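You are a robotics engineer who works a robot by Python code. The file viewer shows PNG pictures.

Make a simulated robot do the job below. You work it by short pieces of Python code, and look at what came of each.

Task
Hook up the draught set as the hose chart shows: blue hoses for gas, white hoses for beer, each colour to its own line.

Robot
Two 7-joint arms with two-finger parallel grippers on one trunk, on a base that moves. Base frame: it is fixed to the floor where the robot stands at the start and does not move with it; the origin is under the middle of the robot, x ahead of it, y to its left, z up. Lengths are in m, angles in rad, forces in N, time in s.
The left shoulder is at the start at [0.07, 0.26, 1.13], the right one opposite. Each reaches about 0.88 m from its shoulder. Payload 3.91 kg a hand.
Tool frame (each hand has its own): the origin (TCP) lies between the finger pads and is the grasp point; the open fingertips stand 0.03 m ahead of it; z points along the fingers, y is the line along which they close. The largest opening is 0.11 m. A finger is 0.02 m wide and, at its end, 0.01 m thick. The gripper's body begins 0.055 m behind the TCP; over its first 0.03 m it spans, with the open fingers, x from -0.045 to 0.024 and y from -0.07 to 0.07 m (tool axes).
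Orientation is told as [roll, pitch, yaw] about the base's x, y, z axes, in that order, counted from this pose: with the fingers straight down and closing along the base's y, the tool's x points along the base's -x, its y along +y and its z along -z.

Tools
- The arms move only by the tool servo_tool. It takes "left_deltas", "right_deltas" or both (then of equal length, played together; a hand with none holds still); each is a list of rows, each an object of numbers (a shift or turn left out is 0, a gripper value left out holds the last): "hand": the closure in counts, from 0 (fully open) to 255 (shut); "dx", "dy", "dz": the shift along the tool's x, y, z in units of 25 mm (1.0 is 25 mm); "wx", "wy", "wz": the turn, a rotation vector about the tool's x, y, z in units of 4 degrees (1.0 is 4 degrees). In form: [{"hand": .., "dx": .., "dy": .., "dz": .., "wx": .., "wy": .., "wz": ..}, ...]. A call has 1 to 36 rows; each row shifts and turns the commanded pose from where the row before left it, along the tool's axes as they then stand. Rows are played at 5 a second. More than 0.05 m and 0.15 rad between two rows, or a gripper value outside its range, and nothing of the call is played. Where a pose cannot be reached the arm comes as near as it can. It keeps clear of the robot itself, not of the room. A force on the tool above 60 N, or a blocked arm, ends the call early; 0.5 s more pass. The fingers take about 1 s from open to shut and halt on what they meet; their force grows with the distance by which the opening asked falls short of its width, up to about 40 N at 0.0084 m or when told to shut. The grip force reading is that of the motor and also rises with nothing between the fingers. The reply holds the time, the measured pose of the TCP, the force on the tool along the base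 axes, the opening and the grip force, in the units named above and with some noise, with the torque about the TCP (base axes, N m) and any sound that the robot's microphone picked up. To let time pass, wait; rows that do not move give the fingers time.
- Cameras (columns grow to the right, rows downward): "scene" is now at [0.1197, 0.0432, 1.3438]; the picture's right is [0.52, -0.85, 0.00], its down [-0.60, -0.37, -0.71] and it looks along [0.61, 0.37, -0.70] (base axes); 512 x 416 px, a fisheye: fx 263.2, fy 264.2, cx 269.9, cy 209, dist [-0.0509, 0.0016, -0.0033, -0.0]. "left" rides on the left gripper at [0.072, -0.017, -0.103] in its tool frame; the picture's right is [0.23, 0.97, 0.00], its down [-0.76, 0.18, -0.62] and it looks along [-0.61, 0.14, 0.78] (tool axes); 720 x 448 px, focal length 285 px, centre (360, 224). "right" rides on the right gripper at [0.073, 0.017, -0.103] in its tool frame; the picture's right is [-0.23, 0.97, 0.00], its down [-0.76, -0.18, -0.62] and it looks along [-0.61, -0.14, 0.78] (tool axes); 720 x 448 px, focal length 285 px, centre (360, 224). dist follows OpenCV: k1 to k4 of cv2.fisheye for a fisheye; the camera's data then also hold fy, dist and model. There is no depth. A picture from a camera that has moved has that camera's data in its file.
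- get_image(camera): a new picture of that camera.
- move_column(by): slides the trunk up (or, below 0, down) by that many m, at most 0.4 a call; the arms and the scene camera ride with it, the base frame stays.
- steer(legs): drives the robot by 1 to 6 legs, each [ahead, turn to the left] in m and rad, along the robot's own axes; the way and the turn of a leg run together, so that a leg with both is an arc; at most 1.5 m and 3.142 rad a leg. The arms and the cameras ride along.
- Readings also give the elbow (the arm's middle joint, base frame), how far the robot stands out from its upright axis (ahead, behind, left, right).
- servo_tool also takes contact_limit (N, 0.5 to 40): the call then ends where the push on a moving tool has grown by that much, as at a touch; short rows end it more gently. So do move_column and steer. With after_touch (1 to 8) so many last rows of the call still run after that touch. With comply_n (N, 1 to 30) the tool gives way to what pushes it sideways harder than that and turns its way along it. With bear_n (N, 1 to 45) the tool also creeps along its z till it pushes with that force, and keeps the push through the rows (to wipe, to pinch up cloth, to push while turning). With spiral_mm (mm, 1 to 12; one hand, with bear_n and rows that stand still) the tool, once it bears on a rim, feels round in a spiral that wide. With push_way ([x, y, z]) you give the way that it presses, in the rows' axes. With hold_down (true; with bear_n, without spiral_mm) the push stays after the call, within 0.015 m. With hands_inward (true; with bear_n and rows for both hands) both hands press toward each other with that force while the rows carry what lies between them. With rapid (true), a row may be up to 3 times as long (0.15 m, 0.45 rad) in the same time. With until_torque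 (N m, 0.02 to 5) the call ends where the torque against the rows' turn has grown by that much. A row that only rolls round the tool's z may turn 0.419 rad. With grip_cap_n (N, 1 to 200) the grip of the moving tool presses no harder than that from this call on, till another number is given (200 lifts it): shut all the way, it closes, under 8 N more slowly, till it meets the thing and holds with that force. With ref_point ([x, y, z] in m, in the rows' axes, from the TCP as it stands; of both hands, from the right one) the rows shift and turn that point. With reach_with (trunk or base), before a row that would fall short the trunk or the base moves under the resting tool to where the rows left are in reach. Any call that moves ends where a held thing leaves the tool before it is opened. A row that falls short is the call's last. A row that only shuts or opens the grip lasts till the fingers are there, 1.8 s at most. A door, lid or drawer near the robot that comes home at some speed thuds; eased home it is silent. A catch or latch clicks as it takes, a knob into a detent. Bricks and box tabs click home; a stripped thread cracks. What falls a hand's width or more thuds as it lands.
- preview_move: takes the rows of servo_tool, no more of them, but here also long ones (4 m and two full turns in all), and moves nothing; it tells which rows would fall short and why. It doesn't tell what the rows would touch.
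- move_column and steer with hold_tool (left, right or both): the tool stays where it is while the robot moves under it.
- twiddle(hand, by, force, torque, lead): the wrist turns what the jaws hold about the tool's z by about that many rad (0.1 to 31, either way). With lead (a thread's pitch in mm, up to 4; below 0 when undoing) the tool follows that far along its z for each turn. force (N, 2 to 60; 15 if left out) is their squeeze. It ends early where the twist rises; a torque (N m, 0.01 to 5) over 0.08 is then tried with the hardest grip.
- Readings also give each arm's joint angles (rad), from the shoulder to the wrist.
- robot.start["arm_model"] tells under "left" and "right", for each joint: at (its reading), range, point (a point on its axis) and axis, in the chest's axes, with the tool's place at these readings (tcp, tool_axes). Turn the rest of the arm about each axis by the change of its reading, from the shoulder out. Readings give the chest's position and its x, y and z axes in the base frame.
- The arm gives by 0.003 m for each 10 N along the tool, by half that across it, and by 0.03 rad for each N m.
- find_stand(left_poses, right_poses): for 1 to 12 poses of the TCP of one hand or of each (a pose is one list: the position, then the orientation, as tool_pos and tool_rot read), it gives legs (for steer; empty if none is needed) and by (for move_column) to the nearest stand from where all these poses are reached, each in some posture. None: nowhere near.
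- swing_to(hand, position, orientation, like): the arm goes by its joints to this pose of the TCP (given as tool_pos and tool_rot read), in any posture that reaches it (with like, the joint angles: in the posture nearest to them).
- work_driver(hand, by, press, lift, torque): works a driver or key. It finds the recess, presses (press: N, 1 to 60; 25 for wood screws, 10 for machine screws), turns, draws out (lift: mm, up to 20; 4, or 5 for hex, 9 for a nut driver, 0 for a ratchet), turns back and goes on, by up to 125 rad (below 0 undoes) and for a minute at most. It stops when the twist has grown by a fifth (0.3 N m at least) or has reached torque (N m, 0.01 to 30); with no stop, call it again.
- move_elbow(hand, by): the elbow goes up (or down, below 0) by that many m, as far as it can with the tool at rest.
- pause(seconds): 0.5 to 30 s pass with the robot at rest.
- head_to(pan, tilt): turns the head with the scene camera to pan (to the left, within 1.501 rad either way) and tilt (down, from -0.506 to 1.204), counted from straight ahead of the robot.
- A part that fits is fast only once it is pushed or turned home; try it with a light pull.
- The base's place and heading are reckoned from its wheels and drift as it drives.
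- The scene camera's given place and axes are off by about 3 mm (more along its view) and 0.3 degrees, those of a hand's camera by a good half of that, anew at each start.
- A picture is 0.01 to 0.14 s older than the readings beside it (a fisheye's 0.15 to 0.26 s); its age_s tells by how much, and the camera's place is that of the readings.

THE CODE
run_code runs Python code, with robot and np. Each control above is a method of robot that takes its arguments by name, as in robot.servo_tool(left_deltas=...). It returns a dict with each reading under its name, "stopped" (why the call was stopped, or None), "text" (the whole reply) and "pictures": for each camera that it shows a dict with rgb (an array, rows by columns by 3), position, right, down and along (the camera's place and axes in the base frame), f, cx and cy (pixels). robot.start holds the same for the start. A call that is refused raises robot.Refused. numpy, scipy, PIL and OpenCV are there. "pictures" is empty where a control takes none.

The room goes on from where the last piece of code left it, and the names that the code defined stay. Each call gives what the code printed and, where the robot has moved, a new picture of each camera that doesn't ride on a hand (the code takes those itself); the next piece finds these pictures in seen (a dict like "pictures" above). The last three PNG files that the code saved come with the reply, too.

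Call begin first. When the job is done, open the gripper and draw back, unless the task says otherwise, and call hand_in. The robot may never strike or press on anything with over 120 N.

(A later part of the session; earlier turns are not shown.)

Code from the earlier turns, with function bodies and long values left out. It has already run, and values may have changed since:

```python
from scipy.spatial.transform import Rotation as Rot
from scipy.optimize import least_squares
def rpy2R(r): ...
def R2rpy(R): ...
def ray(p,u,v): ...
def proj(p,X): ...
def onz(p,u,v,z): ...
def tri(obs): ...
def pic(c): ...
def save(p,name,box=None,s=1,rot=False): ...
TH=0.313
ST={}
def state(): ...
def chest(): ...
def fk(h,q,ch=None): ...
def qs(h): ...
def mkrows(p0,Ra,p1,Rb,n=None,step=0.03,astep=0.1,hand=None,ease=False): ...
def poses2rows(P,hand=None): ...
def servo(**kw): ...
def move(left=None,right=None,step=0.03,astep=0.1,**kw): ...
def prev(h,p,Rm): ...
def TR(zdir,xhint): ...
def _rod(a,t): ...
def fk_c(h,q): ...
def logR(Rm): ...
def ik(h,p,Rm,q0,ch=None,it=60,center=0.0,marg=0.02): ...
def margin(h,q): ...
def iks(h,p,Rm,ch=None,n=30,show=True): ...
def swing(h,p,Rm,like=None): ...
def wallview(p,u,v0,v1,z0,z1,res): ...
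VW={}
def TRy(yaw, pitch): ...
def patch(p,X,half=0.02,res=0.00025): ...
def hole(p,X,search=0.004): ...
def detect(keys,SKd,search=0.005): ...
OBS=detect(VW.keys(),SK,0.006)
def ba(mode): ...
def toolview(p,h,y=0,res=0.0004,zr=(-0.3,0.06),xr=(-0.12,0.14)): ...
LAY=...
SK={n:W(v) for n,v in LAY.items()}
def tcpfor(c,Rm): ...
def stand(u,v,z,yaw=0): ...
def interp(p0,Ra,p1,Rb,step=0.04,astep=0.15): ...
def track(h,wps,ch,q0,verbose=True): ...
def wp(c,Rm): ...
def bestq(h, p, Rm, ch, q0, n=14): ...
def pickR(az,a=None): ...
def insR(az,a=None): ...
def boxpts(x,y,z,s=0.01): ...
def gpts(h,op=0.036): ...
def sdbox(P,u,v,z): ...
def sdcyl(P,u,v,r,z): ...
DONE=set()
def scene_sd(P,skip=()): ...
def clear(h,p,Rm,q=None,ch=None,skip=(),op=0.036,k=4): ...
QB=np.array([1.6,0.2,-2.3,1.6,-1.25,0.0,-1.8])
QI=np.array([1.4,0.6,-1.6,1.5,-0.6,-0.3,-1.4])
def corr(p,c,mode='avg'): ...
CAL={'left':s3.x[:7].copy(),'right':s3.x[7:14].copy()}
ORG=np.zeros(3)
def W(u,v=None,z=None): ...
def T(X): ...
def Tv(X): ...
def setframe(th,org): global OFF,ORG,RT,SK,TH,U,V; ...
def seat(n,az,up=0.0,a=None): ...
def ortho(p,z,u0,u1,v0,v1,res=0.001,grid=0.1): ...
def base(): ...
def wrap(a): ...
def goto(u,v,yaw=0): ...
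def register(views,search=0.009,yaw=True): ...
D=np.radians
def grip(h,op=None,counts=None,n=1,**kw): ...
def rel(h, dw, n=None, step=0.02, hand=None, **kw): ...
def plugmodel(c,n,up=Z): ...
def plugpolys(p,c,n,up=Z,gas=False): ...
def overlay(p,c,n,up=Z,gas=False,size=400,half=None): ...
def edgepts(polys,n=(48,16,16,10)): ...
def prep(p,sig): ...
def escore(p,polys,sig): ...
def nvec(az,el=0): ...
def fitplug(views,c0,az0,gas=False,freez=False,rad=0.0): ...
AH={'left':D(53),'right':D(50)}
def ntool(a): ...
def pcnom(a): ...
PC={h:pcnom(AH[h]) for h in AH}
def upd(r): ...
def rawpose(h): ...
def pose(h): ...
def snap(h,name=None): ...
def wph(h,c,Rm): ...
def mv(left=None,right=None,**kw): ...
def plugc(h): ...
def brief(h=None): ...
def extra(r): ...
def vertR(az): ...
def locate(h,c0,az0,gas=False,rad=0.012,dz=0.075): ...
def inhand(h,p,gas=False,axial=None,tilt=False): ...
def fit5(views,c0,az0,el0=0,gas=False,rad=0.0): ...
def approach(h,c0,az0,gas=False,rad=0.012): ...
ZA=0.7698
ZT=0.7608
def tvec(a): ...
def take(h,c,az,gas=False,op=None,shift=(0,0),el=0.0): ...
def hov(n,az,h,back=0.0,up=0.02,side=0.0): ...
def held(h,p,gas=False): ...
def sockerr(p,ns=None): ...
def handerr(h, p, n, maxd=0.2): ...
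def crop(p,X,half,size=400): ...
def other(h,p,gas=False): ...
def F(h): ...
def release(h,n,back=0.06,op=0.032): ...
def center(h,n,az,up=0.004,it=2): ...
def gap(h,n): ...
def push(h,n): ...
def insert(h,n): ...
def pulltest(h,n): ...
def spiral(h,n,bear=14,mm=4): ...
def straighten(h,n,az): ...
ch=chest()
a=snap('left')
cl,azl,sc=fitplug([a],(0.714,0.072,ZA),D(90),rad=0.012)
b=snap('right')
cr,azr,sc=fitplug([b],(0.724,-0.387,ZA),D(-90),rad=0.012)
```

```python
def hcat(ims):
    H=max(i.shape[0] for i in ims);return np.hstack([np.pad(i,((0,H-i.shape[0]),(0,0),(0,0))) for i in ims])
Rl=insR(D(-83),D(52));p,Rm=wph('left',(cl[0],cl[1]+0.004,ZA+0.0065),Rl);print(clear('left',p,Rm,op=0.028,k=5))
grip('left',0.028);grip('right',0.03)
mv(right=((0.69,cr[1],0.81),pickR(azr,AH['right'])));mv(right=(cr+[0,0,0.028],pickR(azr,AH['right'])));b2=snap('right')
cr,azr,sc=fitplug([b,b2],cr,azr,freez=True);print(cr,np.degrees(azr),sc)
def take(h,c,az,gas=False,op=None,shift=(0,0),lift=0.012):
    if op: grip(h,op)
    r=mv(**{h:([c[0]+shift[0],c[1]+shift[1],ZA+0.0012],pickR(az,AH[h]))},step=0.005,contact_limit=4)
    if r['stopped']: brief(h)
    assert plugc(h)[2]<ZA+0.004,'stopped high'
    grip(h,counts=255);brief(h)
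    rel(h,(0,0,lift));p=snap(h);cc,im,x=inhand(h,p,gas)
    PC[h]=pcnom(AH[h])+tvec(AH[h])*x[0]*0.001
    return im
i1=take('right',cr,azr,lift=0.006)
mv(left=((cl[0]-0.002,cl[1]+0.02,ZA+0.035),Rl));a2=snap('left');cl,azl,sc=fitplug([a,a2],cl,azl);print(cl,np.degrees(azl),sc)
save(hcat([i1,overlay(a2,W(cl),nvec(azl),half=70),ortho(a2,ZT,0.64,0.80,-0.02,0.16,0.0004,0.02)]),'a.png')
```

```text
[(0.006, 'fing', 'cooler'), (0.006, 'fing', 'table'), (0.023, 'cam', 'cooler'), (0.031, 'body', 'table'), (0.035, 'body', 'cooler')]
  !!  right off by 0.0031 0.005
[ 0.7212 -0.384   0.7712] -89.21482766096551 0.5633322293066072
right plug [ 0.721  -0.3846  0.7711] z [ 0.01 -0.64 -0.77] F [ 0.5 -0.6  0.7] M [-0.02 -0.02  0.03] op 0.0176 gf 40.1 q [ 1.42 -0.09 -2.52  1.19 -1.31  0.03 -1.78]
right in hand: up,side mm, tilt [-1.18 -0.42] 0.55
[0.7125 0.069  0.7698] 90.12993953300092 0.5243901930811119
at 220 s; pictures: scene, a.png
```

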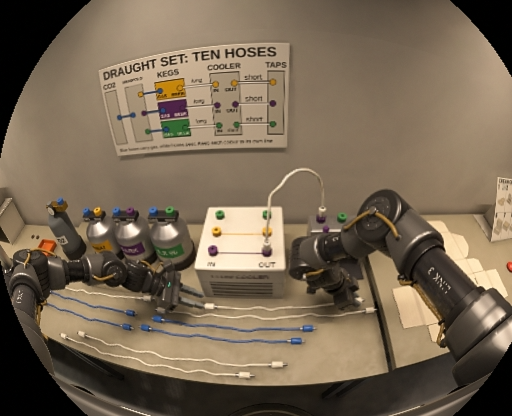

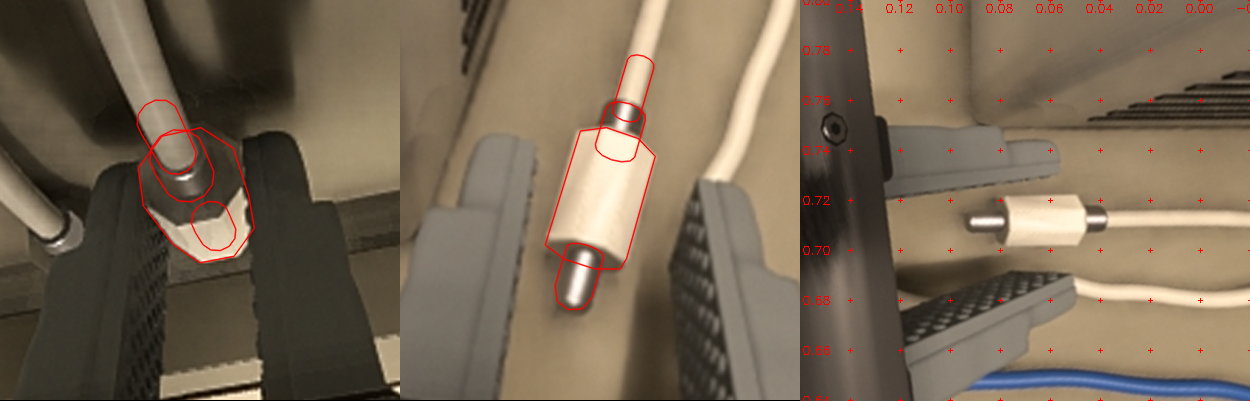

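```python
r=mv(left=((cl[0]+0.0005,0.069,ZA+0.006),Rl),step=0.005,contact_limit=3);brief('left')
grip('left',counts=255);brief('left')
RR=pose('right')[1]
mv(left=((0.708,0.068,0.82),Rl),right=((0.716,-0.384,0.815),RR),step=0.015)
mv(left=((0.571,0.09,0.82),insR(D(-90),D(52))),right=((0.571,-0.36,0.815),pickR(D(-90),AH['right'])))
mv(left=((0.571,0.09,0.785),insR(D(-90),D(52))),right=((0.571,-0.36,0.782),pickR(D(-90),AH['right'])),step=0.015)
rel('left',(0,0,-0.012),n=8,contact_limit=3);brief()
a=snap('left');save(a,'a.png')
```

```text
left plug [0.714  0.0695 0.7763] z [ 0.1  -0.78 -0.61] F [ 0.1 -0.4  0.1] M [ 0.01 -0.03  0.01] op 0.0277 gf 0.1 q [ 1.09  0.79 -1.84  1.46 -0.29  0.4  -2.35]
left plug [0.7142 0.0697 0.776 ] z [ 0.1  -0.78 -0.62] F [ 0.5 -0.8 -0.5] M [0.02 0.02 0.02] op 0.0176 gf 40.1 q [ 1.09  0.78 -1.84  1.45 -0.29  0.41 -2.35]
  !!  right off by 0.003 0.003
  >> ["stopped in row 8 (left hand): the force on the tool changed by as much as was asked; the commanded pose now lies on the row's line, as far along as the tool got"]
left plug [0.5696 0.0913 0.7755] z [ 0.01 -0.79 -0.62] F [-1.5  0.7  0.5] M [-0.03  0.02  0.01] op 0.0176 gf 40.0 q [ 1.01  1.02 -1.9   1.84 -0.28  0.27 -2.52]
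right plug [ 0.5699 -0.3596  0.7824] z [ 0.   -0.64 -0.76] F [ 0.1 -1.5 -0.5] M [-0.04  0.01 -0.03] op 0.0177 gf 40.1 q [ 1.46 -0.15 -2.5   1.82 -1.35 -0.04 -1.14]
at 229 s; pictures: scene, a.png
```

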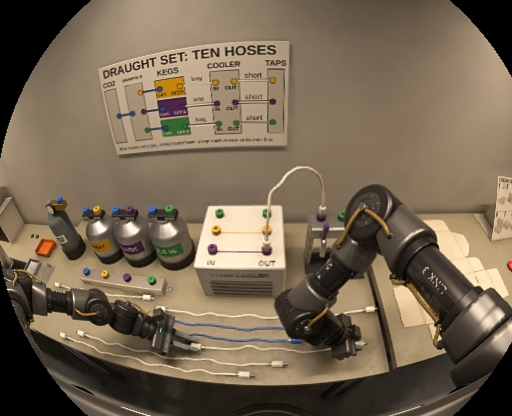

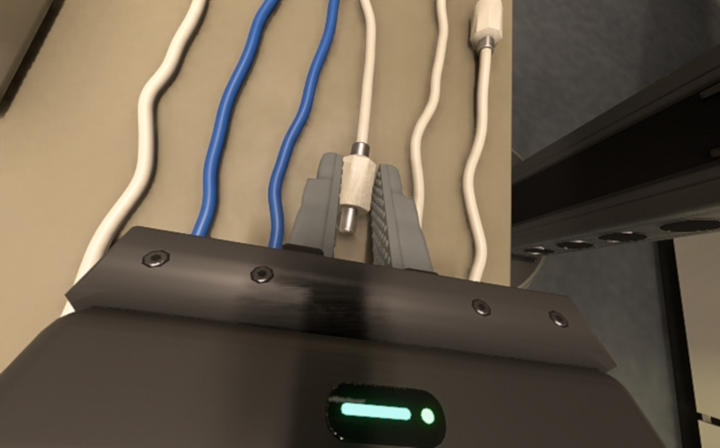

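```python
grip('left',0.034);rel('left',(0,0,0.06),step=0.015)
mv(right=((0.571,-0.355,0.795),pickR(D(-90),D(80))))
vs,c,az=approach('left',(0.57,0.088),D(90))
save(np.hstack([overlay(q,W(c),nvec(az)) for q in vs]),'a.png')
```

```text
plug [0.5728 0.0915 0.7698] 89.8 0.74
both [0.5725 0.0915 0.7694] 89.9 0.64
left plug [0.5721 0.0933 0.7972] z [ 0.    0.61 -0.8 ] F [ 0.2 -0.3  0.1] M [-0.03 -0.   -0.01] op 0.0334 gf 0.0 q [ 1.5  -0.18 -2.44  1.82 -1.35 -0.01 -1.15]
at 237 s; pictures: scene, a.png
```

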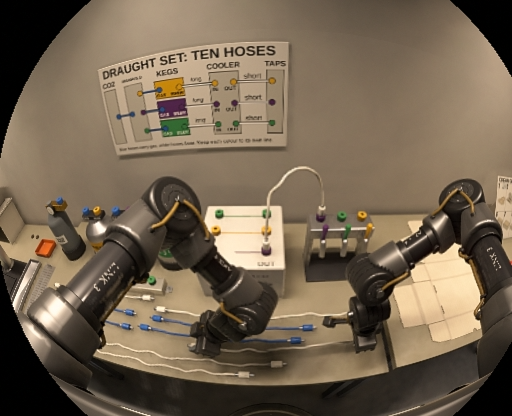

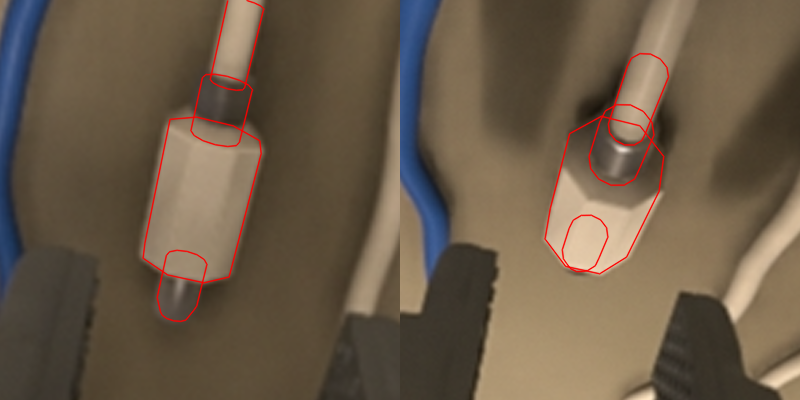

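```python
i1=take('left',c,az,op=0.032)
aL,aR=AH['left'],AH['right']
mv(left=((0.59,0.08,0.84),vertR(D(90))),right=((0.59,-0.34,0.84),vertR(D(-90))))
mv(left=((0.63,0.0,0.93),insR(D(-85),aL)),right=((0.63,-0.30,0.93),insR(D(85),aR)))
mv(left=((0.72,-0.04,1.08),insR(D(-70),aL)),right=((0.70,-0.33,1.08),insR(D(70),aR)));brief()
def check(h,n,azs,q0=None):
    for az in azs:
        p,Rm=wph(h,*hov(n,D(az),h,0,-0.014));m,q=bestq(h,p,Rm,chest(),qs(h) if q0 is None else q0);print(n,az,round(m,2),q.round(2),clear(h,p,Rm,q,chest(),skip=(n,),op=0.02,k=3))
check('left','oG',(-60,-75));check('right','tG',(70,78,85,90))
save(i1,'a.png')
```

```text
left plug [0.5717 0.0898 0.7707] z [-0.   0.6 -0.8] F [ 0.1  0.6 -0.4] M [ 0.    0.   -0.01] op 0.0178 gf 39.9 q [ 1.44 -0.18 -2.47  1.74 -1.33 -0.03 -1.2 ]
left in hand: up,side mm, tilt [-1.02 -0.56] 0.46
  !!  right off by 0.004 0.002
left plug [ 0.719  -0.04    1.0801] z [ 0.27 -0.75 -0.6 ] F [-0.8  0.2  0. ] M [ 0.03 -0.01 -0.02] op 0.0178 gf 39.9 q [ 1.68  0.81 -1.72  2.12 -0.55 -0.04 -1.5 ]
right plug [ 0.6997 -0.3261  1.0803] z [ 0.26  0.72 -0.64] F [-0.3 -0.2 -1. ] M [-0.07  0.03  0.  ] op 0.0177 gf 40.1 q [ 1.76  1.14 -1.75  2.14 -0.65  0.2  -1.67]
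oG -60 0.67 [ 1.38  0.26 -1.65  0.98 -0.49  0.22 -1.85] [(0.022, 'fing', 'cooler'), (0.032, 'fing', 'oY'), (0.041, 'body', 'iG')]
oG -75 0.54 [ 1.47  0.14 -2.01  0.68 -0.25  0.72 -1.78] [(0.022, 'fing', 'cooler'), (0.037, 'fing', 'oY'), (0.045, 'body', 'cooler')]
tG 70 0.83 [ 1.5   0.67 -1.73  1.15 -0.62  0.56 -2.07] [(0.011, 'body', 'handleY'), (0.023, 'fing', 'tapbar'), (0.029, 'fing', 'tY')]
tG 78 0.76 [ 1.53  0.59 -1.81  0.97 -0.67  0.77 -2.21] [(0.012, 'body', 'handleY'), (0.023, 'fing', 'tapbar'), (0.031, 'fing', 'tY')]
tG 85 0.64 [ 1.55  0.49 -1.93  0.79 -0.68  0.98 -2.33] [(0.02, 'body', 'handleY'), (0.023, 'fing', 'tapbar'), (0.032, 'fing', 'tY')]
tG 90 0.53 [ 1.56  0.4  -2.03  0.62 -0.71  1.16 -2.42] [(0.023, 'fing', 'tapbar'), (0.024, 'body', 'handleY'), (0.032, 'fing', 'handleG')]
at 248 s; pictures: scene, a.png
```

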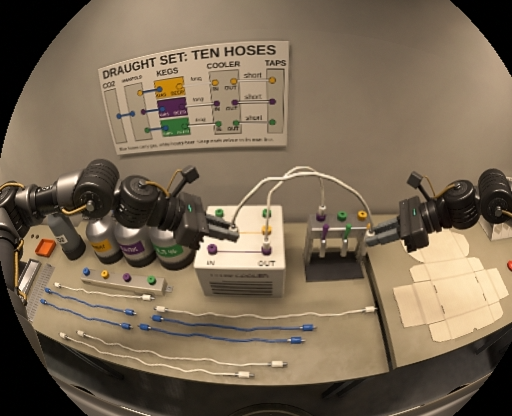

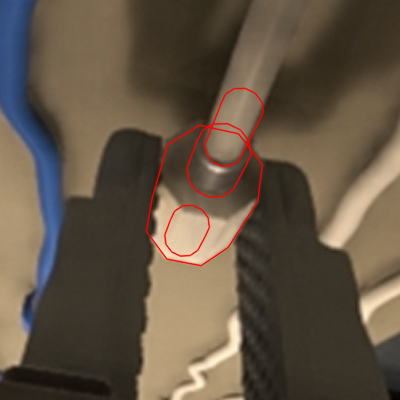

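```python
mv(left=((0.93,-0.05,1.08),insR(D(-65),aL)),right=((0.905,-0.345,1.08),insR(D(78),aR)))
mv(left=hov('oG',D(-62),'left',0.035,0.015,-0.028),right=hov('tG',D(84),'right',0.035,0.045,0.0));brief()
a=snap('left');b=snap('right');print(sockerr(a),sockerr(b))
save(np.vstack([a['rgb'],b['rgb']]),'a.png')
```

```text
left plug [ 0.9129 -0.088   0.982 ] z [ 0.38 -0.7  -0.6 ] F [ 0.1 -0.3 -0.4] M [0.04 0.03 0.03] op 0.0178 gf 39.8 q [ 1.49  0.41 -1.76  1.3  -0.43  0.14 -1.7 ]
right plug [ 0.9046 -0.3659  1.0409] z [ 0.08  0.76 -0.64] F [-0.1  0.6 -0.1] M [-0.04  0.01 -0.03] op 0.0177 gf 39.8 q [ 1.71  0.57 -2.04  0.89 -0.62  1.05 -2.21]
{'oG': array([1., 1.])} {}
at 252 s; pictures: scene, a.png
```

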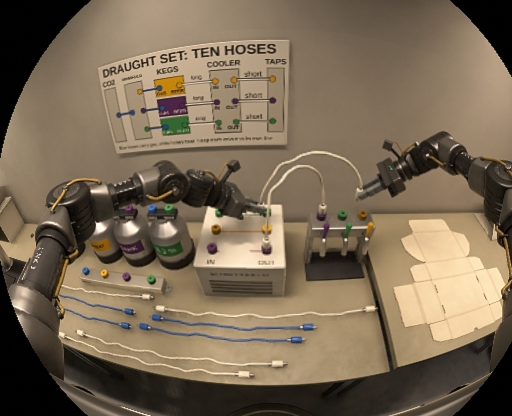

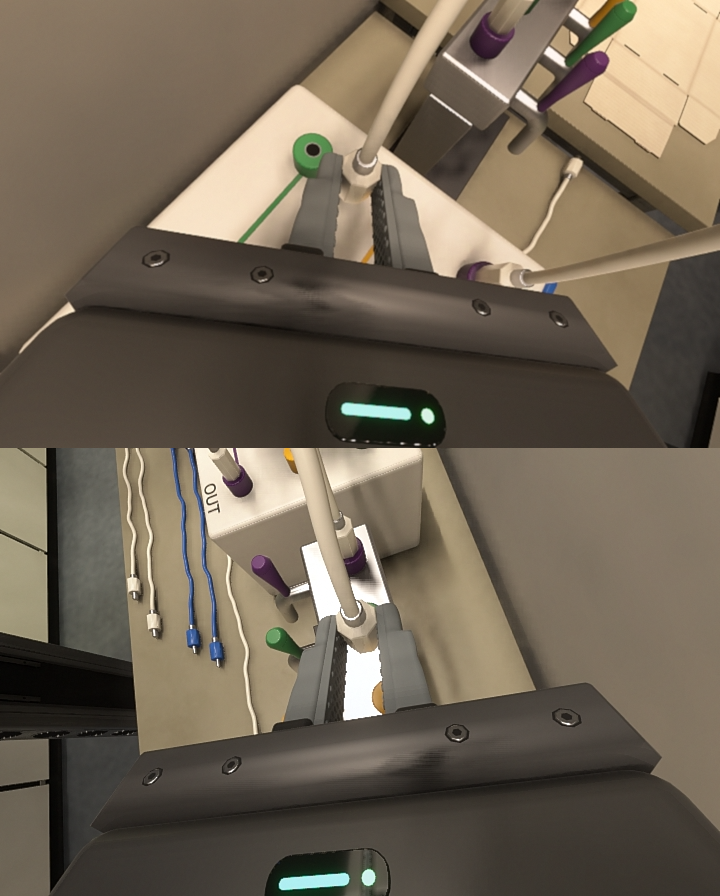

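```python
def plugin(h,n,az,e,back=0.06):
    c,Rm=hov(n,az,h,0,0.004)
    mv(**{h:(c+[e[0],e[1],0],Rm)},step=0.012);print(' over',((plugc(h)-c-[e[0],e[1],0])*1000).round(1),F(h).round(1))
    ok=insert(h,n)
    if not ok and gap(h,n)>0.0095:
        r=spiral(h,n)
        if 'snap' in r['text']: ok=True
        elif gap(h,n)<0.0085:
            straighten(h,n,az);ok=push(h,n)
    if not ok: print('NO SNAP');return False
    print(' seated vs map',((plugc(h)-LAY[n])[:2]*1000).round(1))
    if pulltest(h,n):
        release(h,n,back);return True
    return False
ok=plugin('left','oG',D(-62),(0.001,0.001));brief('left')
a=snap('left');save(a,'a.png')
```

```text
over [ 0.5  0.2 -2.3] [ 0.2  0.  -0.5]
  >> ["stopped in row 7 (left hand): the force on the tool changed by as much as was asked; the commanded pose now lies on the row's line, as far along as the tool got"]
 first gap 14.2 [ 0.1 -0.7  0.1] [ 0.9566 -0.1035  0.9652]
NOT IN
  >> ['the left tool went since the first touch: [-0.0039, 0.0015, -0.0098]', 'stopped in row 6 (left hand): it sank and bears again, or is held from two sides; the commanded pose is now the measured one']
 spiral gap 5.7 moved [-3.7  1.3 -8.5] [-0.6 -0.6  1.1] vs map [-1.8  3.3]
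 straight [-1.4  0.   2.4] [-0.06  0.05  0.  ] 5.9
  >> ['heard: snap']
 push gap 1.8 [-2.6  1.  17.1]
 seated vs map [-0.9  1.7]
 pull [-3.4  0.3 -3.1] rise -0.9 gap 0.9 OK
left plug [ 0.9305 -0.0617  0.9911] z [ 0.38 -0.7  -0.61] F [-0.3  0.3 -0.9] M [-0.01  0.01 -0.02] op 0.0318 gf 0.0 q [ 1.51  0.42 -1.75  1.22 -0.45  0.24 -1.73]
at 272 s; pictures: scene, a.png
```

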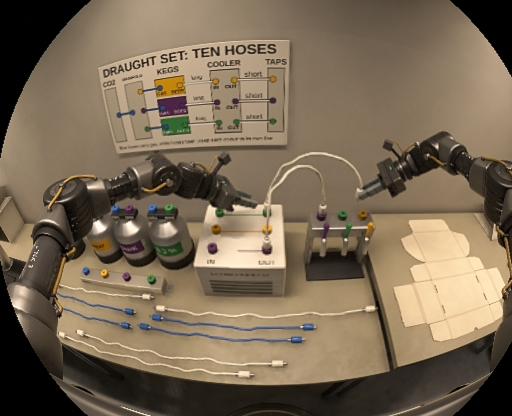

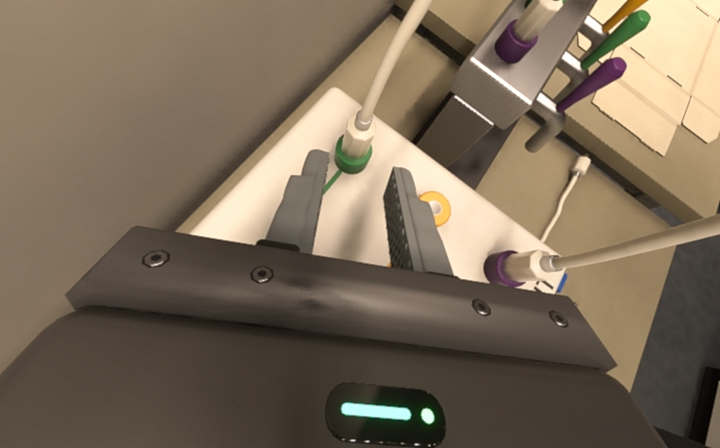

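```python
mv(left=((0.84,0.02,1.05),insR(D(-62),aL)));a=snap('left');print(sockerr(a))
mv(right=hov('tG',D(85),'right',0,0.02))
ok=plugin('right','tG',D(85),(-0.001,0.0005),back=0.05);brief('right')
b=snap('right');save(b,'a.png')
```

```text
{'iG': array([-1.8,  0. ]), 'oY': array([-0.3,  0.2])}
 over [ 0.5 -0.2  0.3] [ 1.  -0.3  0.1]
  >> ["stopped in row 11 (right hand): the force on the tool changed by as much as was asked; the commanded pose now lies on the row's line, as far along as the tool got"]
 first gap 6.3 [ 0.3 -0.4  0.8] [ 0.9058 -0.33    0.9863]
  >> ['heard: snap']
 push gap 0.8 [ 0.3 -2.1 14.8]
 seated vs map [-2.3  0.1]
 pull [-1.5 -2.9 -6. ] rise 0.9 gap 1.7 OK
right plug [ 0.9032 -0.3689  1.0117] z [ 0.07  0.77 -0.64] F [ 0.5  1.1 -0.2] M [-0.02  0.02  0.03] op 0.0316 gf 0.0 q [ 1.66  0.56 -2.06  0.86 -0.56  1.07 -2.22]
at 287 s; pictures: scene, a.png
```

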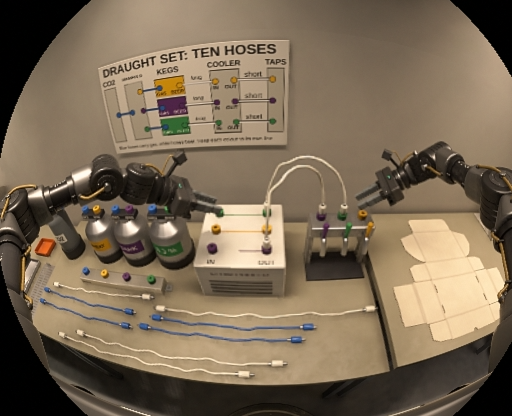

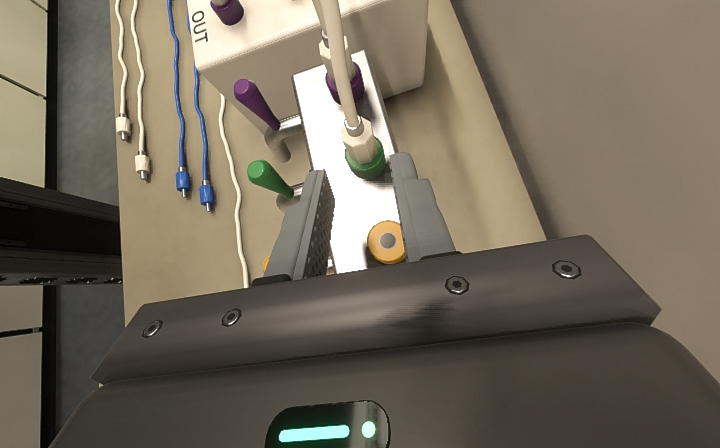

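```python
def tuck(z=1.16):
    u,v,hd=base()
    mv(left=((u+0.5,v+0.3,z),insR(D(-35),D(50))),right=((u+0.5,v-0.3,z),insR(D(35),D(50))))
def shift(u,v,backto=-0.15):
    u0,v0,h0=base();dv=v-v0
    um=min(u0,u)-max(0.15,min(0.35,abs(dv)*0.6));vm=(v0+v)/2
    a1=wrap(np.arctan2(vm-v0,um-u0)+np.pi);d1=np.hypot(vm-v0,um-u0);a2=np.arctan2(v-vm,u-um);d2=np.hypot(v-vm,u-um)
    legs=[[0,a1-h0],[-d1,0],[0,a2-a1],[d2,0],[0,-a2]]
    r=upd(robot.steer(legs=[[float(x),float(y)] for x,y in legs]));extra(r);print('base',np.round(base(),3))
mv(right=((0.88,-0.45,1.10),insR(D(70),aR)))
mv(left=((0.72,0.1,1.12),insR(D(-50),aL)),right=((0.72,-0.45,1.14),insR(D(50),aR)))
tuck();brief()
shift(0.2,0.48)
s=pic('scene');save(ortho(s,ZA,0.44,0.85,0.1,1.0,0.0008),'a.png')
```

```text
!!  left off by 0.0036 0.005
left plug [0.7023 0.1787 1.1628] z [ 0.63 -0.44 -0.64] F [ 0.2 -0.1 -0.5] M [-0.02  0.04  0.02] op 0.0318 gf 0.1 q [ 2.    1.29 -1.59  2.35 -0.98 -0.06 -1.04]
right plug [ 0.7024 -0.4208  1.1595] z [ 0.62  0.45 -0.64] F [0.6 0.5 0. ] M [0.   0.   0.02] op 0.0316 gf 0.1 q [ 2.12  1.32 -1.74  2.35 -0.95 -0.04 -1.06]
base [ 0.19   0.478 -0.022]
at 305 s; pictures: scene, a.png
```

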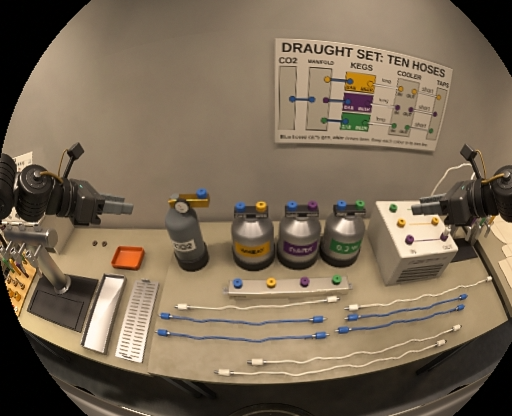

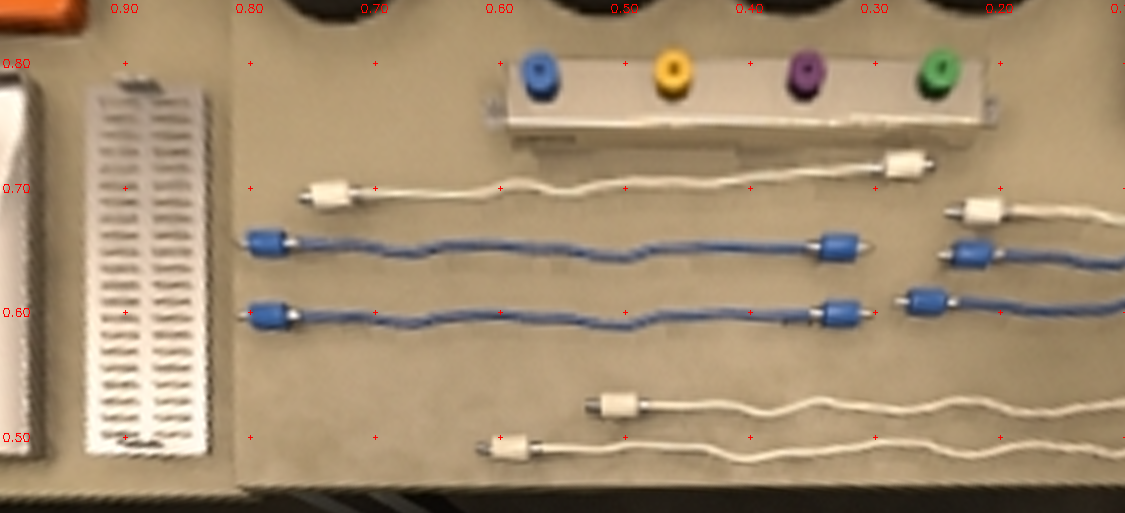

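```python
views=[]
for l,r_ in [(((0.76,0.72,1.12),insR(D(-10),D(60))),((0.74,0.28,1.08),insR(D(15),D(55)))),
             (((0.80,0.58,1.10),insR(D(-30),D(60))),((0.74,0.20,1.06),insR(D(45),D(55)))),
             (((0.78,0.60,1.13),insR(D(20),D(60))),((0.68,0.25,0.95),insR(D(50),D(55)))),
             (((0.68,0.62,0.95),insR(D(-40),D(55))),((0.66,0.24,0.88),insR(D(70),D(55))))]:
    mv(left=l,right=r_);views+= [snap('left'),snap('right')]
co=SK.pop('co');LAYco=LAY.pop('co')
register(views)
LAY['co']=LAYco;setframe(TH,ORG)
save(hcat([crop(p,SK['co'],40,300) for p in views[0:6:2]]),'a.png')
ob=[(p,hole(p,SK['co'],0.009)) for p in views[0:6:2]];print([h and T(h[3]) for p,h in ob])
print([sockerr(p) for p in views])
```

```text
reg n 43 shift mm [-4.5 -6.6 -0.2] yaw -0.0043 rms 0.59
reg n 53 shift mm [-0.2 -0.4  0.2] yaw -0.0023 rms 0.72
[None, None, None]
[{'gY': array([-0.7,  0.7]), 'bY': array([-0.3,  0.5]), 'gP': array([-0.5,  0.8]), 'bP': array([0.3, 0.7]), 'gG': array([-0.,  1.]), 'bG': array([0.5, 1. ]), 'mP': array([1. , 3.5]), 'mG': array([1.2, 3.8])}, {'gY': array([-0.5,  0.8]), 'bY': array([0. , 0.5]), 'gP': array([0.2, 0.2]), 'bP': array([ 0.5, -0. ]), 'gG': array([ 0.7, -0.3]), 'bG': array([ 1.2, -0.5]), 'mB': array([-0.3,  0.8]), 'mP': array([0. , 0.5]), 'iG': array([-0.3, -1. ]), 'iY': array([-0.3, -1.2]), 'iP': array([-0.5, -1.3])}, {'gY': array([-0.3, -0.5]), 'bY': array([ 0.2, -0.5]), 'gP': array([ 0.3, -0.8]), 'bP': array([ 0.7, -1. ]), 'gG': array([ 0.7, -1.3]), 'bG': array([ 1. , -1.8]), 'mP': array([1.5, 1. ]), 'mG': array([1.5, 1.2]), 'iY': array([-0.5, -0.5]), 'oY': array([ 0. , -1.3])}, {'bP': array([0.5, 1. ]), 'gG': array([1. , 0.8]), 'bG': array([1.5, 0.2]), 'mB': array([-0.,  1.]), 'mY': array([0.2, 1. ]), 'mG': array([0.5, 0.7]), 'iG': array([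 0.2, -0.8]), 'iY': array([-0.3, -0.8])}, {'gY': array([-1.5,  0.7]), 'bY': array([-1.3,  1. ]), 'gP': array([-1.5,  1.3]), 'bP': array([-1.,  1.]), 'gG': array([-1.,  1.]), 'bG': array([-0.5,  1. ])}, {'mB': array([-0.5, -1. ]), 'mY': array([-0. , -0.5]), 'mP': array([ 0.2, -0.3]), 'mG': array([0.7, 0.2])}, {'mB': array([-0.5,  1.5]), 'mY': array([-0.3,  2. ]), 'mP': array([-0.3,  3. ]), 'mG': array([-0.3,  3.8])}, {'mP': array([-1. , -0.8]), 'mG': array([-0.8, -0.3])}]
at 314 s; pictures: scene, a.png
```

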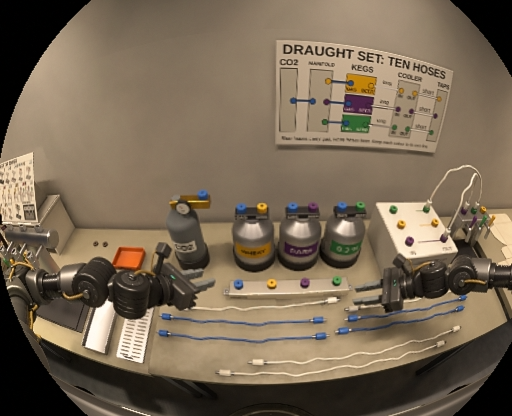

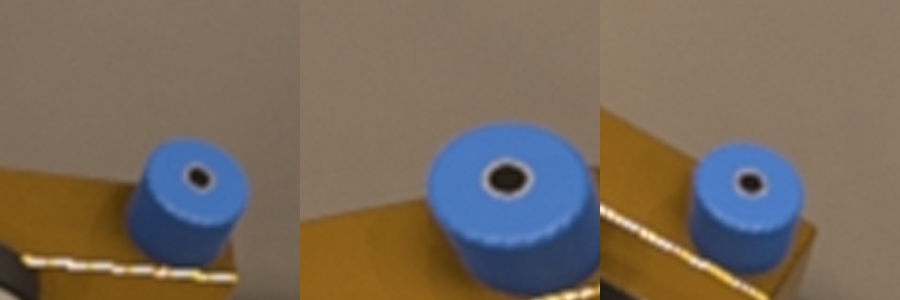

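```python
X,e=tri([(views[0],*(proj(views[0],SK['co'])+(np.array([199,177])-150)/3.75)),(views[2],*(proj(views[2],SK['co'])+(np.array([206,178])-150)/3.75)),(views[4],*(proj(views[4],SK['co'])+(np.array([151,183])-150)/3.75))]);print(T(X),e)
LAY['co']=tuple(T(X));setframe(TH,ORG)
names=list(LAY)
V0=[corr(p,CAL[p['hand']]) for p in VW.values()]
O=[]
RT0=Rot.from_euler('z',0.313).as_matrix()
kk=list(VW.keys())
for k,n,c in OBS: O.append((kk.index(k),n,c))
for i,p in enumerate(views):
    for n in names:
        if n in DONE: continue
        hh=hole(p,SK[n],0.006)
        if hh:O.append((len(V0)+i,n,hh[0]))
ALLV=V0+views
def corr2(p,c,dp):
    Rc=np.stack([p['right'],p['down'],p['along']],1);R2=Rc@Rot.from_rotvec(c[3:6]+dp[3:]).as_matrix()
    return dict(position=p['position']+Rc@c[:3]+dp[:3],right=R2[:,0],down=R2[:,1],along=R2[:,2],f=p['f']*(1+c[6]),cx=p['cx'],cy=p['cy'])
byv=[[(names.index(n),c) for j,n,c in O if j==i] for i in range(len(ALLV))]
L0=np.array([LAY[n] for n in names])
def res(x):
    cs={'left':x[:7],'right':x[7:14]};st=x[14:18];P=L0+x[18:78].reshape(-1,3);dps=x[78:].reshape(-1,6);e=[]
    P0=P@RT0.T;P1=P@Rot.from_euler('z',TH+st[3]).as_matrix().T+ORG+st[:3]
    for i,p in enumerate(ALLV):
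        if not byv[i]:continue
        idx=[a for a,b in byv[i]];e.append((proj(corr2(p,cs[p['hand']],dps[i]),(P0 if i<len(V0) else P1)[idx])-np.array([b for a,b in byv[i]])).ravel()/0.2)
    return np.r_[np.concatenate(e),x[:14]/np.tile([.002]*3+[.004]*3+[.006],2),x[18:78]/0.003,st[2]/0.0005,(dps/([.0006]*3+[.001]*3)).ravel()]
s4=least_squares(res,np.zeros(78+6*len(ALLV)),loss='soft_l1',f_scale=2,x_scale=0.001,max_nfev=15);x=s4.x
print('rms px',np.sqrt(np.mean(s4.fun[:2*len(O)]**2))*0.2);print(x[:7],x[7:14],x[14:18]);print('cal',CAL['left']+x[:7],CAL['right']+x[7:14])
for n,d,l in zip(names,x[18:78].reshape(-1,3),L0): print(n,l+d,(d*1000).round(1))
print(x[78:].reshape(-1,6).std(0))
```

```text
[0.8949 0.6565 1.0492] [array([0.1, 0.2]), array([-0.6,  0.8]), array([ 0.7, -0.4])]
rms px 0.08244241317518503
[ 0.0013  0.0001  0.0001 -0.0004 -0.001  -0.0012 -0.0029] [ 0.001   0.0005 -0.0012  0.0022 -0.0022 -0.001   0.0055] [-0.0003  0.0001  0.0002 -0.0007]
cal [ 0.0012  0.0017 -0.0005  0.0031  0.0009  0.0001  0.002 ] [ 0.0001 -0.0001  0.0012  0.0022  0.0027 -0.002  -0.0007]
gY [0.915  0.5542 0.9824] [-1.5 -0.1  0.4]
bY [0.9154 0.4943 0.9826] [-1.1  0.   0.6]
gP [0.9162 0.4043 0.9824] [-0.8 -0.   0.4]
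bP [0.9167 0.3442 0.9824] [-0.3 -0.1  0.4]
gG [0.9174 0.2542 0.9825] [-0.1 -0.1  0.5]
bG [0.9178 0.1942 0.9826] [ 0.3 -0.1  0.6]
mB [0.765  0.568  0.8126] [-0.2  0.7 -0.4]
mY [0.7657 0.4679 0.8127] [ 0.   0.6 -0.3]
mP [0.7666 0.3681 0.8124] [ 0.4  0.8 -0.6]
mG [0.7675 0.2681 0.8124] [ 0.8  0.8 -0.6]
iG [0.9542 0.0444 0.9376] [-0.1 -0.1 -0.4]
iY [0.8791 0.0438 0.9377] [-0.2 -0.4 -0.3]
iP [0.8041 0.0432 0.9376] [-0.2 -0.7 -0.4]
oG [ 0.9552 -0.1056  0.9377] [ 0.4 -0.1 -0.3]
oY [ 0.88   -0.1063  0.938 ] [ 0.2 -0.5 -0. ]
oP [ 0.8052 -0.1069  0.9376] [ 0.4 -0.8 -0.4]
tP [ 0.9064 -0.2661  0.9679] [-0.6 -0.1  0.9]
tG [ 0.9068 -0.3311  0.968 ] [-0.5 -0.1  1. ]
tY [ 0.9072 -0.3962  0.9681] [-0.4 -0.2  1.1]
co [0.8941 0.656  1.0493] [-0.8 -0.5  0.1]
[0.0002 0.0004 0.0004 0.0003 0.0005 0.0004]
at 314 s; pictures: none, as the robot has not moved
```

```python
CAL['left']=CAL['left']+x[:7];CAL['right']=CAL['right']+x[7:14]
for n,d,l in zip(names,x[18:78].reshape(-1,3),L0): LAY[n]=tuple(l+d)
setframe(TH+x[17],ORG+x[14:17])
PC={h:pcnom(AH[h]) for h in AH}
mv(left=((0.66,0.72,0.90),insR(D(-70),D(35))),right=((0.70,0.235,0.85),insR(D(88),D(48))))
b=snap('right');cr,azr,sc=fitplug([b],(0.72,0.283,ZA),D(-86),rad=0.012);print(cr,np.degrees(azr),sc)
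save(hcat([overlay(b,W(cr),nvec(azr),half=70),ortho(b,0.7925,0.66,0.82,0.2,0.4,0.0004,0.02)]),'a.png')
p,c,az=locate('left',(0.695,0.738),D(92));a=p;cl,azl=c,az
save(hcat([overlay(a,W(cl),nvec(azl),half=70)]),'b.png');brief()
```

```text
[0.7191 0.2843 0.7698] -84.2461921274194 0.5048095792767199
plug [0.6923 0.7396 0.7698] 93.1 0.63
left plug [0.6961 0.738  0.8453] z [ 0.01  0.   -1.  ] F [ 0.3  0.  -0.3] M [-0.04 -0.03  0.  ] op 0.0318 gf 0.1 q [ 1.47  0.63 -1.82  1.76 -1.28 -0.15 -1.97]
right plug [0.7015 0.2348 0.8492] z [ 0.03  0.74 -0.67] F [0.1 0.6 1.2] M [-0.   -0.01 -0.01] op 0.0316 gf 0.1 q [ 1.37  0.91 -1.98  1.59 -0.44  0.5  -2.34]
at 318 s; pictures: scene, a.png, b.png
```

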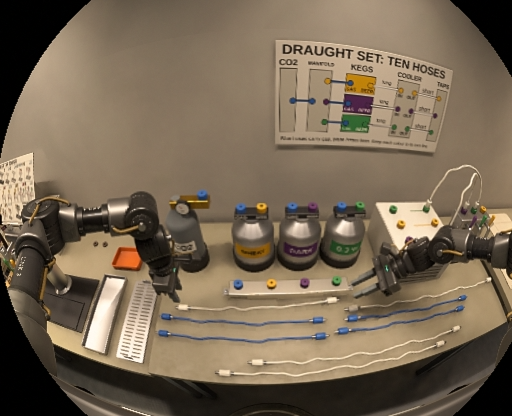

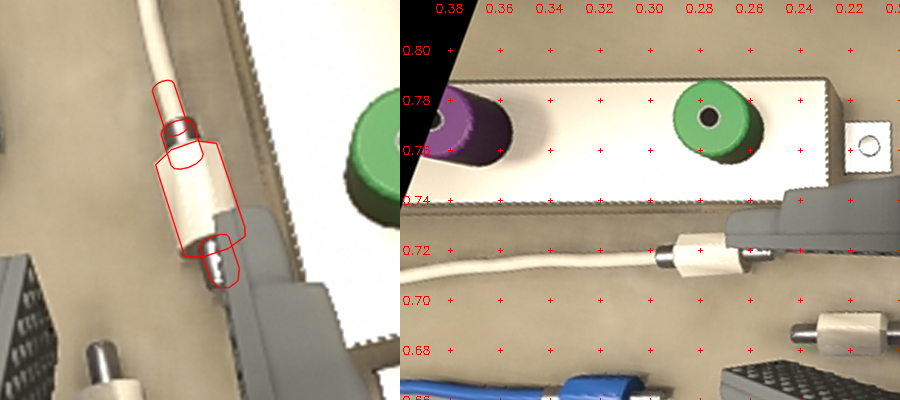

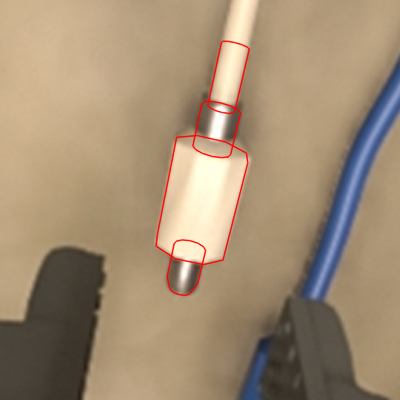

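```python
_ssd=scene_sd
def scene_sd(P,skip=()):
    o=_ssd(P,skip);o['mani']=sdbox(P,(.74,.792),(.227,.61),(.7,.793))
    o['co2']=np.minimum(sdcyl(P,.895,.715,.055,(.7,.99)),sdbox(P,(.875,.915),(.635,.75),(.97,1.03)));o['gauge']=sdbox(P,(.85,.92),(.685,.745),(.97,1.045))
    o['tray']=sdbox(P,(.48,.79),(.83,1.06),(.7,.785))
    return o
for a_ in(50,54,57):
  for c,az in(((0.695,0.41),-78),((0.70,0.37),-80)):
    AH['right']=D(a_);PC['right']=pcnom(D(a_));p,Rm=wph('right',(*c,ZA+0.001),pickR(D(az),D(a_)));m,q=bestq('right',p,Rm,chest(),QB);print(a_,c,round(m,2),q.round(2),clear('right',p,Rm,q,chest(),op=0.028))
p,Rm=wph('left',cl,pickR(azl,aL));m,q=bestq('left',p,Rm,chest(),QB);print(round(m,2),q.round(2),clear('left',p,Rm,q,chest(),op=0.03))
```

```text
50 (0.695, 0.41) -1 [ 1.37  0.16 -2.01  1.42 -1.13 -0.23 -2.16] [(-0.001, 'fing', 'table'), (0.012, 'body', 'mY'), (0.016, 'fing', 'mani'), (0.02, 'body', 'mani')]
50 (0.7, 0.37) -1 [ 1.42 -0.23 -2.33  1.23 -1.35 -0.07 -1.79] [(-0.001, 'fing', 'table'), (0.005, 'body', 'mY'), (0.011, 'fing', 'mani'), (0.02, 'body', 'mani')]
54 (0.695, 0.41) -1 [ 1.42 -0.24 -2.27  1.24 -1.32 -0.09 -1.81] [(-0.0, 'fing', 'table'), (0.013, 'body', 'mY'), (0.016, 'fing', 'mani'), (0.025, 'body', 'mani')]
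54 (0.7, 0.37) 0.02 [ 1.35 -0.38 -2.39  0.97 -1.44  0.03 -1.89] [(-0.0, 'fing', 'table'), (0.009, 'body', 'mY'), (0.011, 'fing', 'mani'), (0.025, 'fing', 'mP')]
57 (0.695, 0.41) -1 [ 1.33 -0.4  -2.29  0.92 -1.47 -0.04 -1.94] [(-0.0, 'fing', 'table'), (0.014, 'body', 'mY'), (0.016, 'fing', 'mani'), (0.028, 'body', 'mani')]
57 (0.7, 0.37) 0.07 [ 1.38 -0.34 -2.36  1.04 -1.4   0.02 -1.87] [(-0.0, 'fing', 'table'), (0.01, 'fing', 'mani'), (0.013, 'body', 'mY'), (0.024, 'fing', 'mP')]
0.12 [ 1.45 -0.03 -2.45  1.31 -1.34  0.02 -1.67] [(-0.001, 'fing', 'table'), (0.012, 'cam', 'mani'), (0.02, 'cam', 'mB'), (0.043, 'cam', 'table')]
at 318 s; pictures: none, as the robot has not moved
```

```python
AH['right']=aR=D(54);PC['right']=pcnom(aR)
grip('left',0.032);grip('right',0.018)
mv(left=(cl+[-0.005,0,0.035],pickR(azl,aL)),right=((0.70,0.33,0.87),vertR(D(-86))))
a2=snap('left');cl,azl,sc=fitplug([a,a2],cl,azl,freez=True);print(cl,np.degrees(azl),sc)
mv(right=((0.705,0.345,0.82),vertR(D(-86))));b2=snap('right');brief()
save(hcat([overlay(a2,W(cl),nvec(azl)),ortho(b2,0.7675,0.66,0.78,0.26,0.42,0.0003,0.02)]),'a.png')
print(fitplug([b,b2],cr,azr))
```

```text
[0.6923 0.7399 0.7681] 92.68414903230688 0.5857775943252116
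left plug [0.6869 0.7392 0.8037] z [-0.03  0.6  -0.8 ] F [-0.7 -0.3 -0.9] M [0.03 0.01 0.02] op 0.0318 gf 0.0 q [ 1.53 -0.   -2.42  1.45 -1.36  0.04 -1.61]
right plug [0.7053 0.3448 0.8193] z [ 0. -0. -1.] F [ 0.8 -0.8 -0.2] M [-0.04  0.03  0.  ] op 0.0177 gf 0.1 q [ 1.58  0.21 -2.13  1.59 -1.02 -0.   -1.85]
(array([0.718 , 0.2878, 0.7698]), np.float64(-1.528436851995164), np.float64(0.2911449817504296))
at 323 s; pictures: scene, a.png
```

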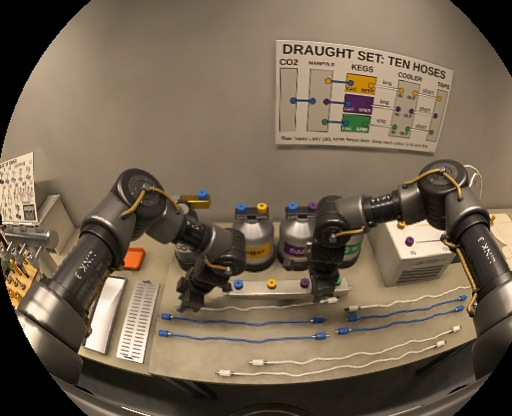

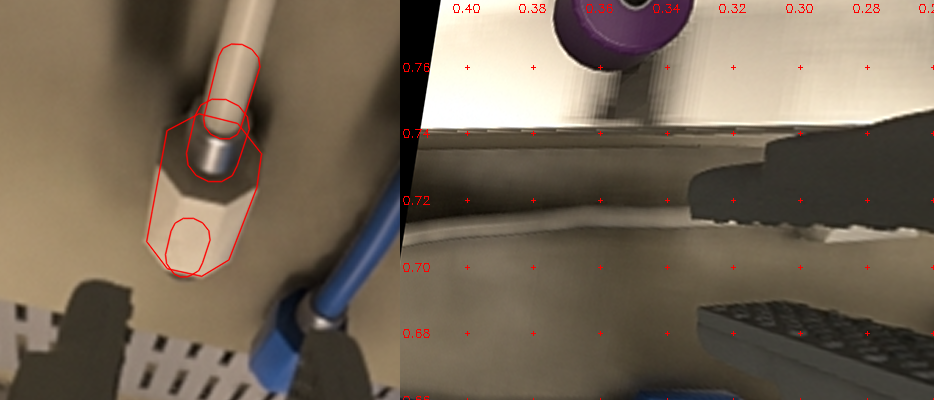

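```python
i1=take('left',cl,azl,lift=0.008)
mv(left=((0.692,0.735,0.79),pickR(azl,D(78))))
grip('right',0.014)
mv(right=((0.709,0.41,0.81),vertR(D(-83))));b2=snap('right')
save(hcat([i1,ortho(b2,0.766,0.66,0.78,0.36,0.50,0.0003,0.02)]),'a.png');brief()
```

```text
left plug [0.6907 0.7402 0.7718] z [-0.03  0.61 -0.8 ] F [-0.1  0.   1.1] M [ 0.01  0.04 -0.01] op 0.0177 gf 40.1 q [ 1.46 -0.04 -2.46  1.33 -1.33  0.03 -1.66]
left in hand: up,side mm, tilt [0.03 0.77] 0.4
left plug [0.6913 0.7339 0.7911] z [-0.    0.21 -0.98] F [ 0.8 -0.9 -1.2] M [ 0.05  0.02 -0.03] op 0.018 gf 39.8 q [ 1.54  0.36 -2.21  1.65 -1.13 -0.13 -1.79]
right plug [0.7085 0.4101 0.8105] z [ 0. -0. -1.] F [-0.7  0.8  0.1] M [ 0.05 -0.04  0.02] op 0.0137 gf 0.1 q [ 1.55  0.05 -2.11  1.45 -1.03  0.04 -1.85]
at 330 s; pictures: scene, a.png
```

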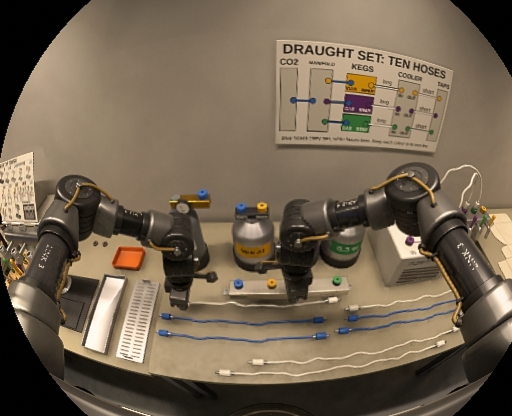

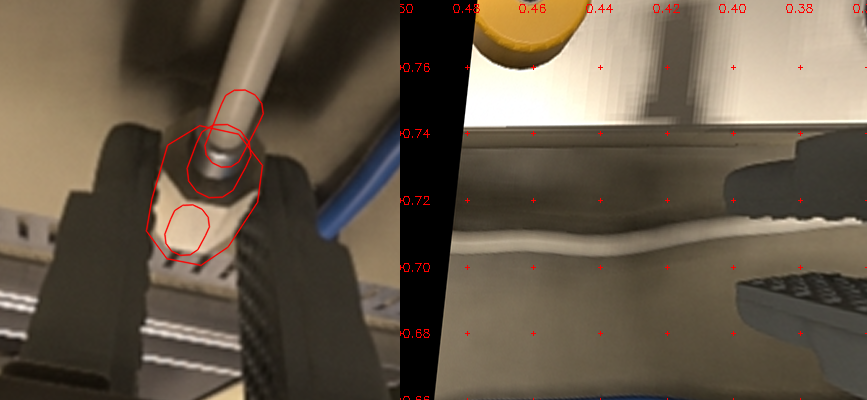

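```python
grip('right',0.018)
mv(right=((0.7065,0.425,0.80),vertR(D(-84))))
r=mv(right=((0.7065,0.425,0.7675),vertR(D(-84))),step=0.005,contact_limit=3);brief('right')
grip('right',counts=255,grip_cap_n=8);brief('right')
mv(left=((0.688,0.735,0.83),pickR(azl,D(65))),right=((0.69,0.425,0.82),vertR(D(-84))),step=0.012);brief()
save(pic('scene'),'a.png',box=(130,200,430,400),s=3.5)
```

```text
right plug [0.7049 0.4258 0.7662] z [ 0.  0. -1.] F [0.1 0.5 0.2] M [-0.02  0.02 -0.01] op 0.0178 gf 0.1 q [ 1.45 -0.01 -2.14  1.34 -0.99  0.01 -1.88]
right plug [0.7045 0.4261 0.7666] z [ 0.  0. -1.] F [ 0.2 -0.4  0.3] M [0.   0.   0.03] op 0.0066 gf 5.1 q [ 1.45 -0.01 -2.14  1.34 -0.99  0.01 -1.88]
left plug [0.6884 0.7364 0.8307] z [-0.02  0.42 -0.91] F [0.1 1.6 0.5] M [ 0.02 -0.01  0.  ] op 0.0177 gf 39.7 q [ 1.61  0.2  -2.27  1.64 -1.31 -0.04 -1.65]
right plug [0.69   0.4251 0.8185] z [ 0.  0. -1.] F [-0.7 -0.4 -0.8] M [ 0.01 -0.01 -0.01] op 0.0066 gf 5.2 q [ 1.56  0.03 -2.1   1.52 -1.04  0.02 -1.76]
at 337 s; pictures: scene, a.png
```

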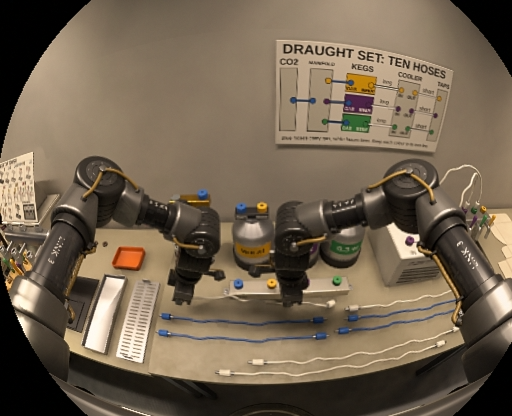

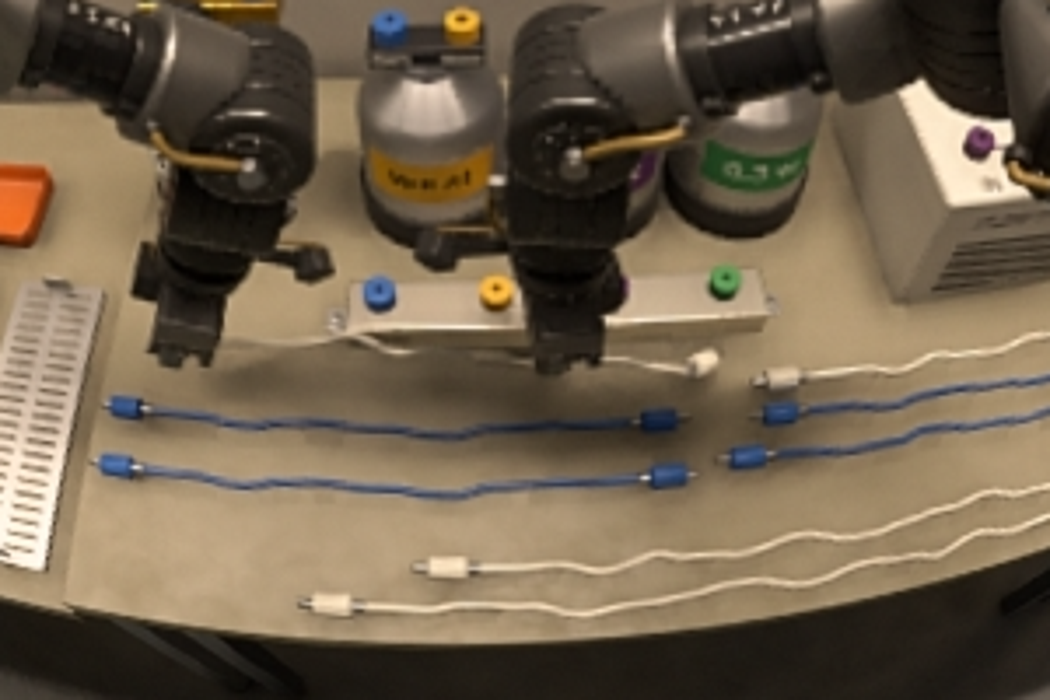

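```python
mv(left=((0.685,0.733,0.885),pickR(D(91),D(65))),right=((0.685,0.425,0.88),vertR(D(-87))),step=0.012);upd(robot.pause(seconds=1));brief()
save(pic('scene'),'a.png',box=(130,200,430,400),s=3.5);b=snap('right');save(b,'b.png')
```

```text
!!  left off by 0.0038 0.003
left plug [0.6846 0.7325 0.8811] z [-0.    0.42 -0.91] F [ 0.4  0.9 -0.9] M [ 0.02 -0.03  0.04] op 0.0177 gf 40.1 q [ 1.72  0.2  -2.27  1.75 -1.32  0.02 -1.61]
right plug [0.6862 0.4241 0.8792] z [-0. -0. -1.] F [-0.1  0.  -0.7] M [ 0.03  0.   -0.01] op 0.0066 gf 5.1 q [ 1.65  0.06 -2.02  1.63 -1.12  0.06 -1.65]
at 340 s; pictures: scene, a.png, b.png
```

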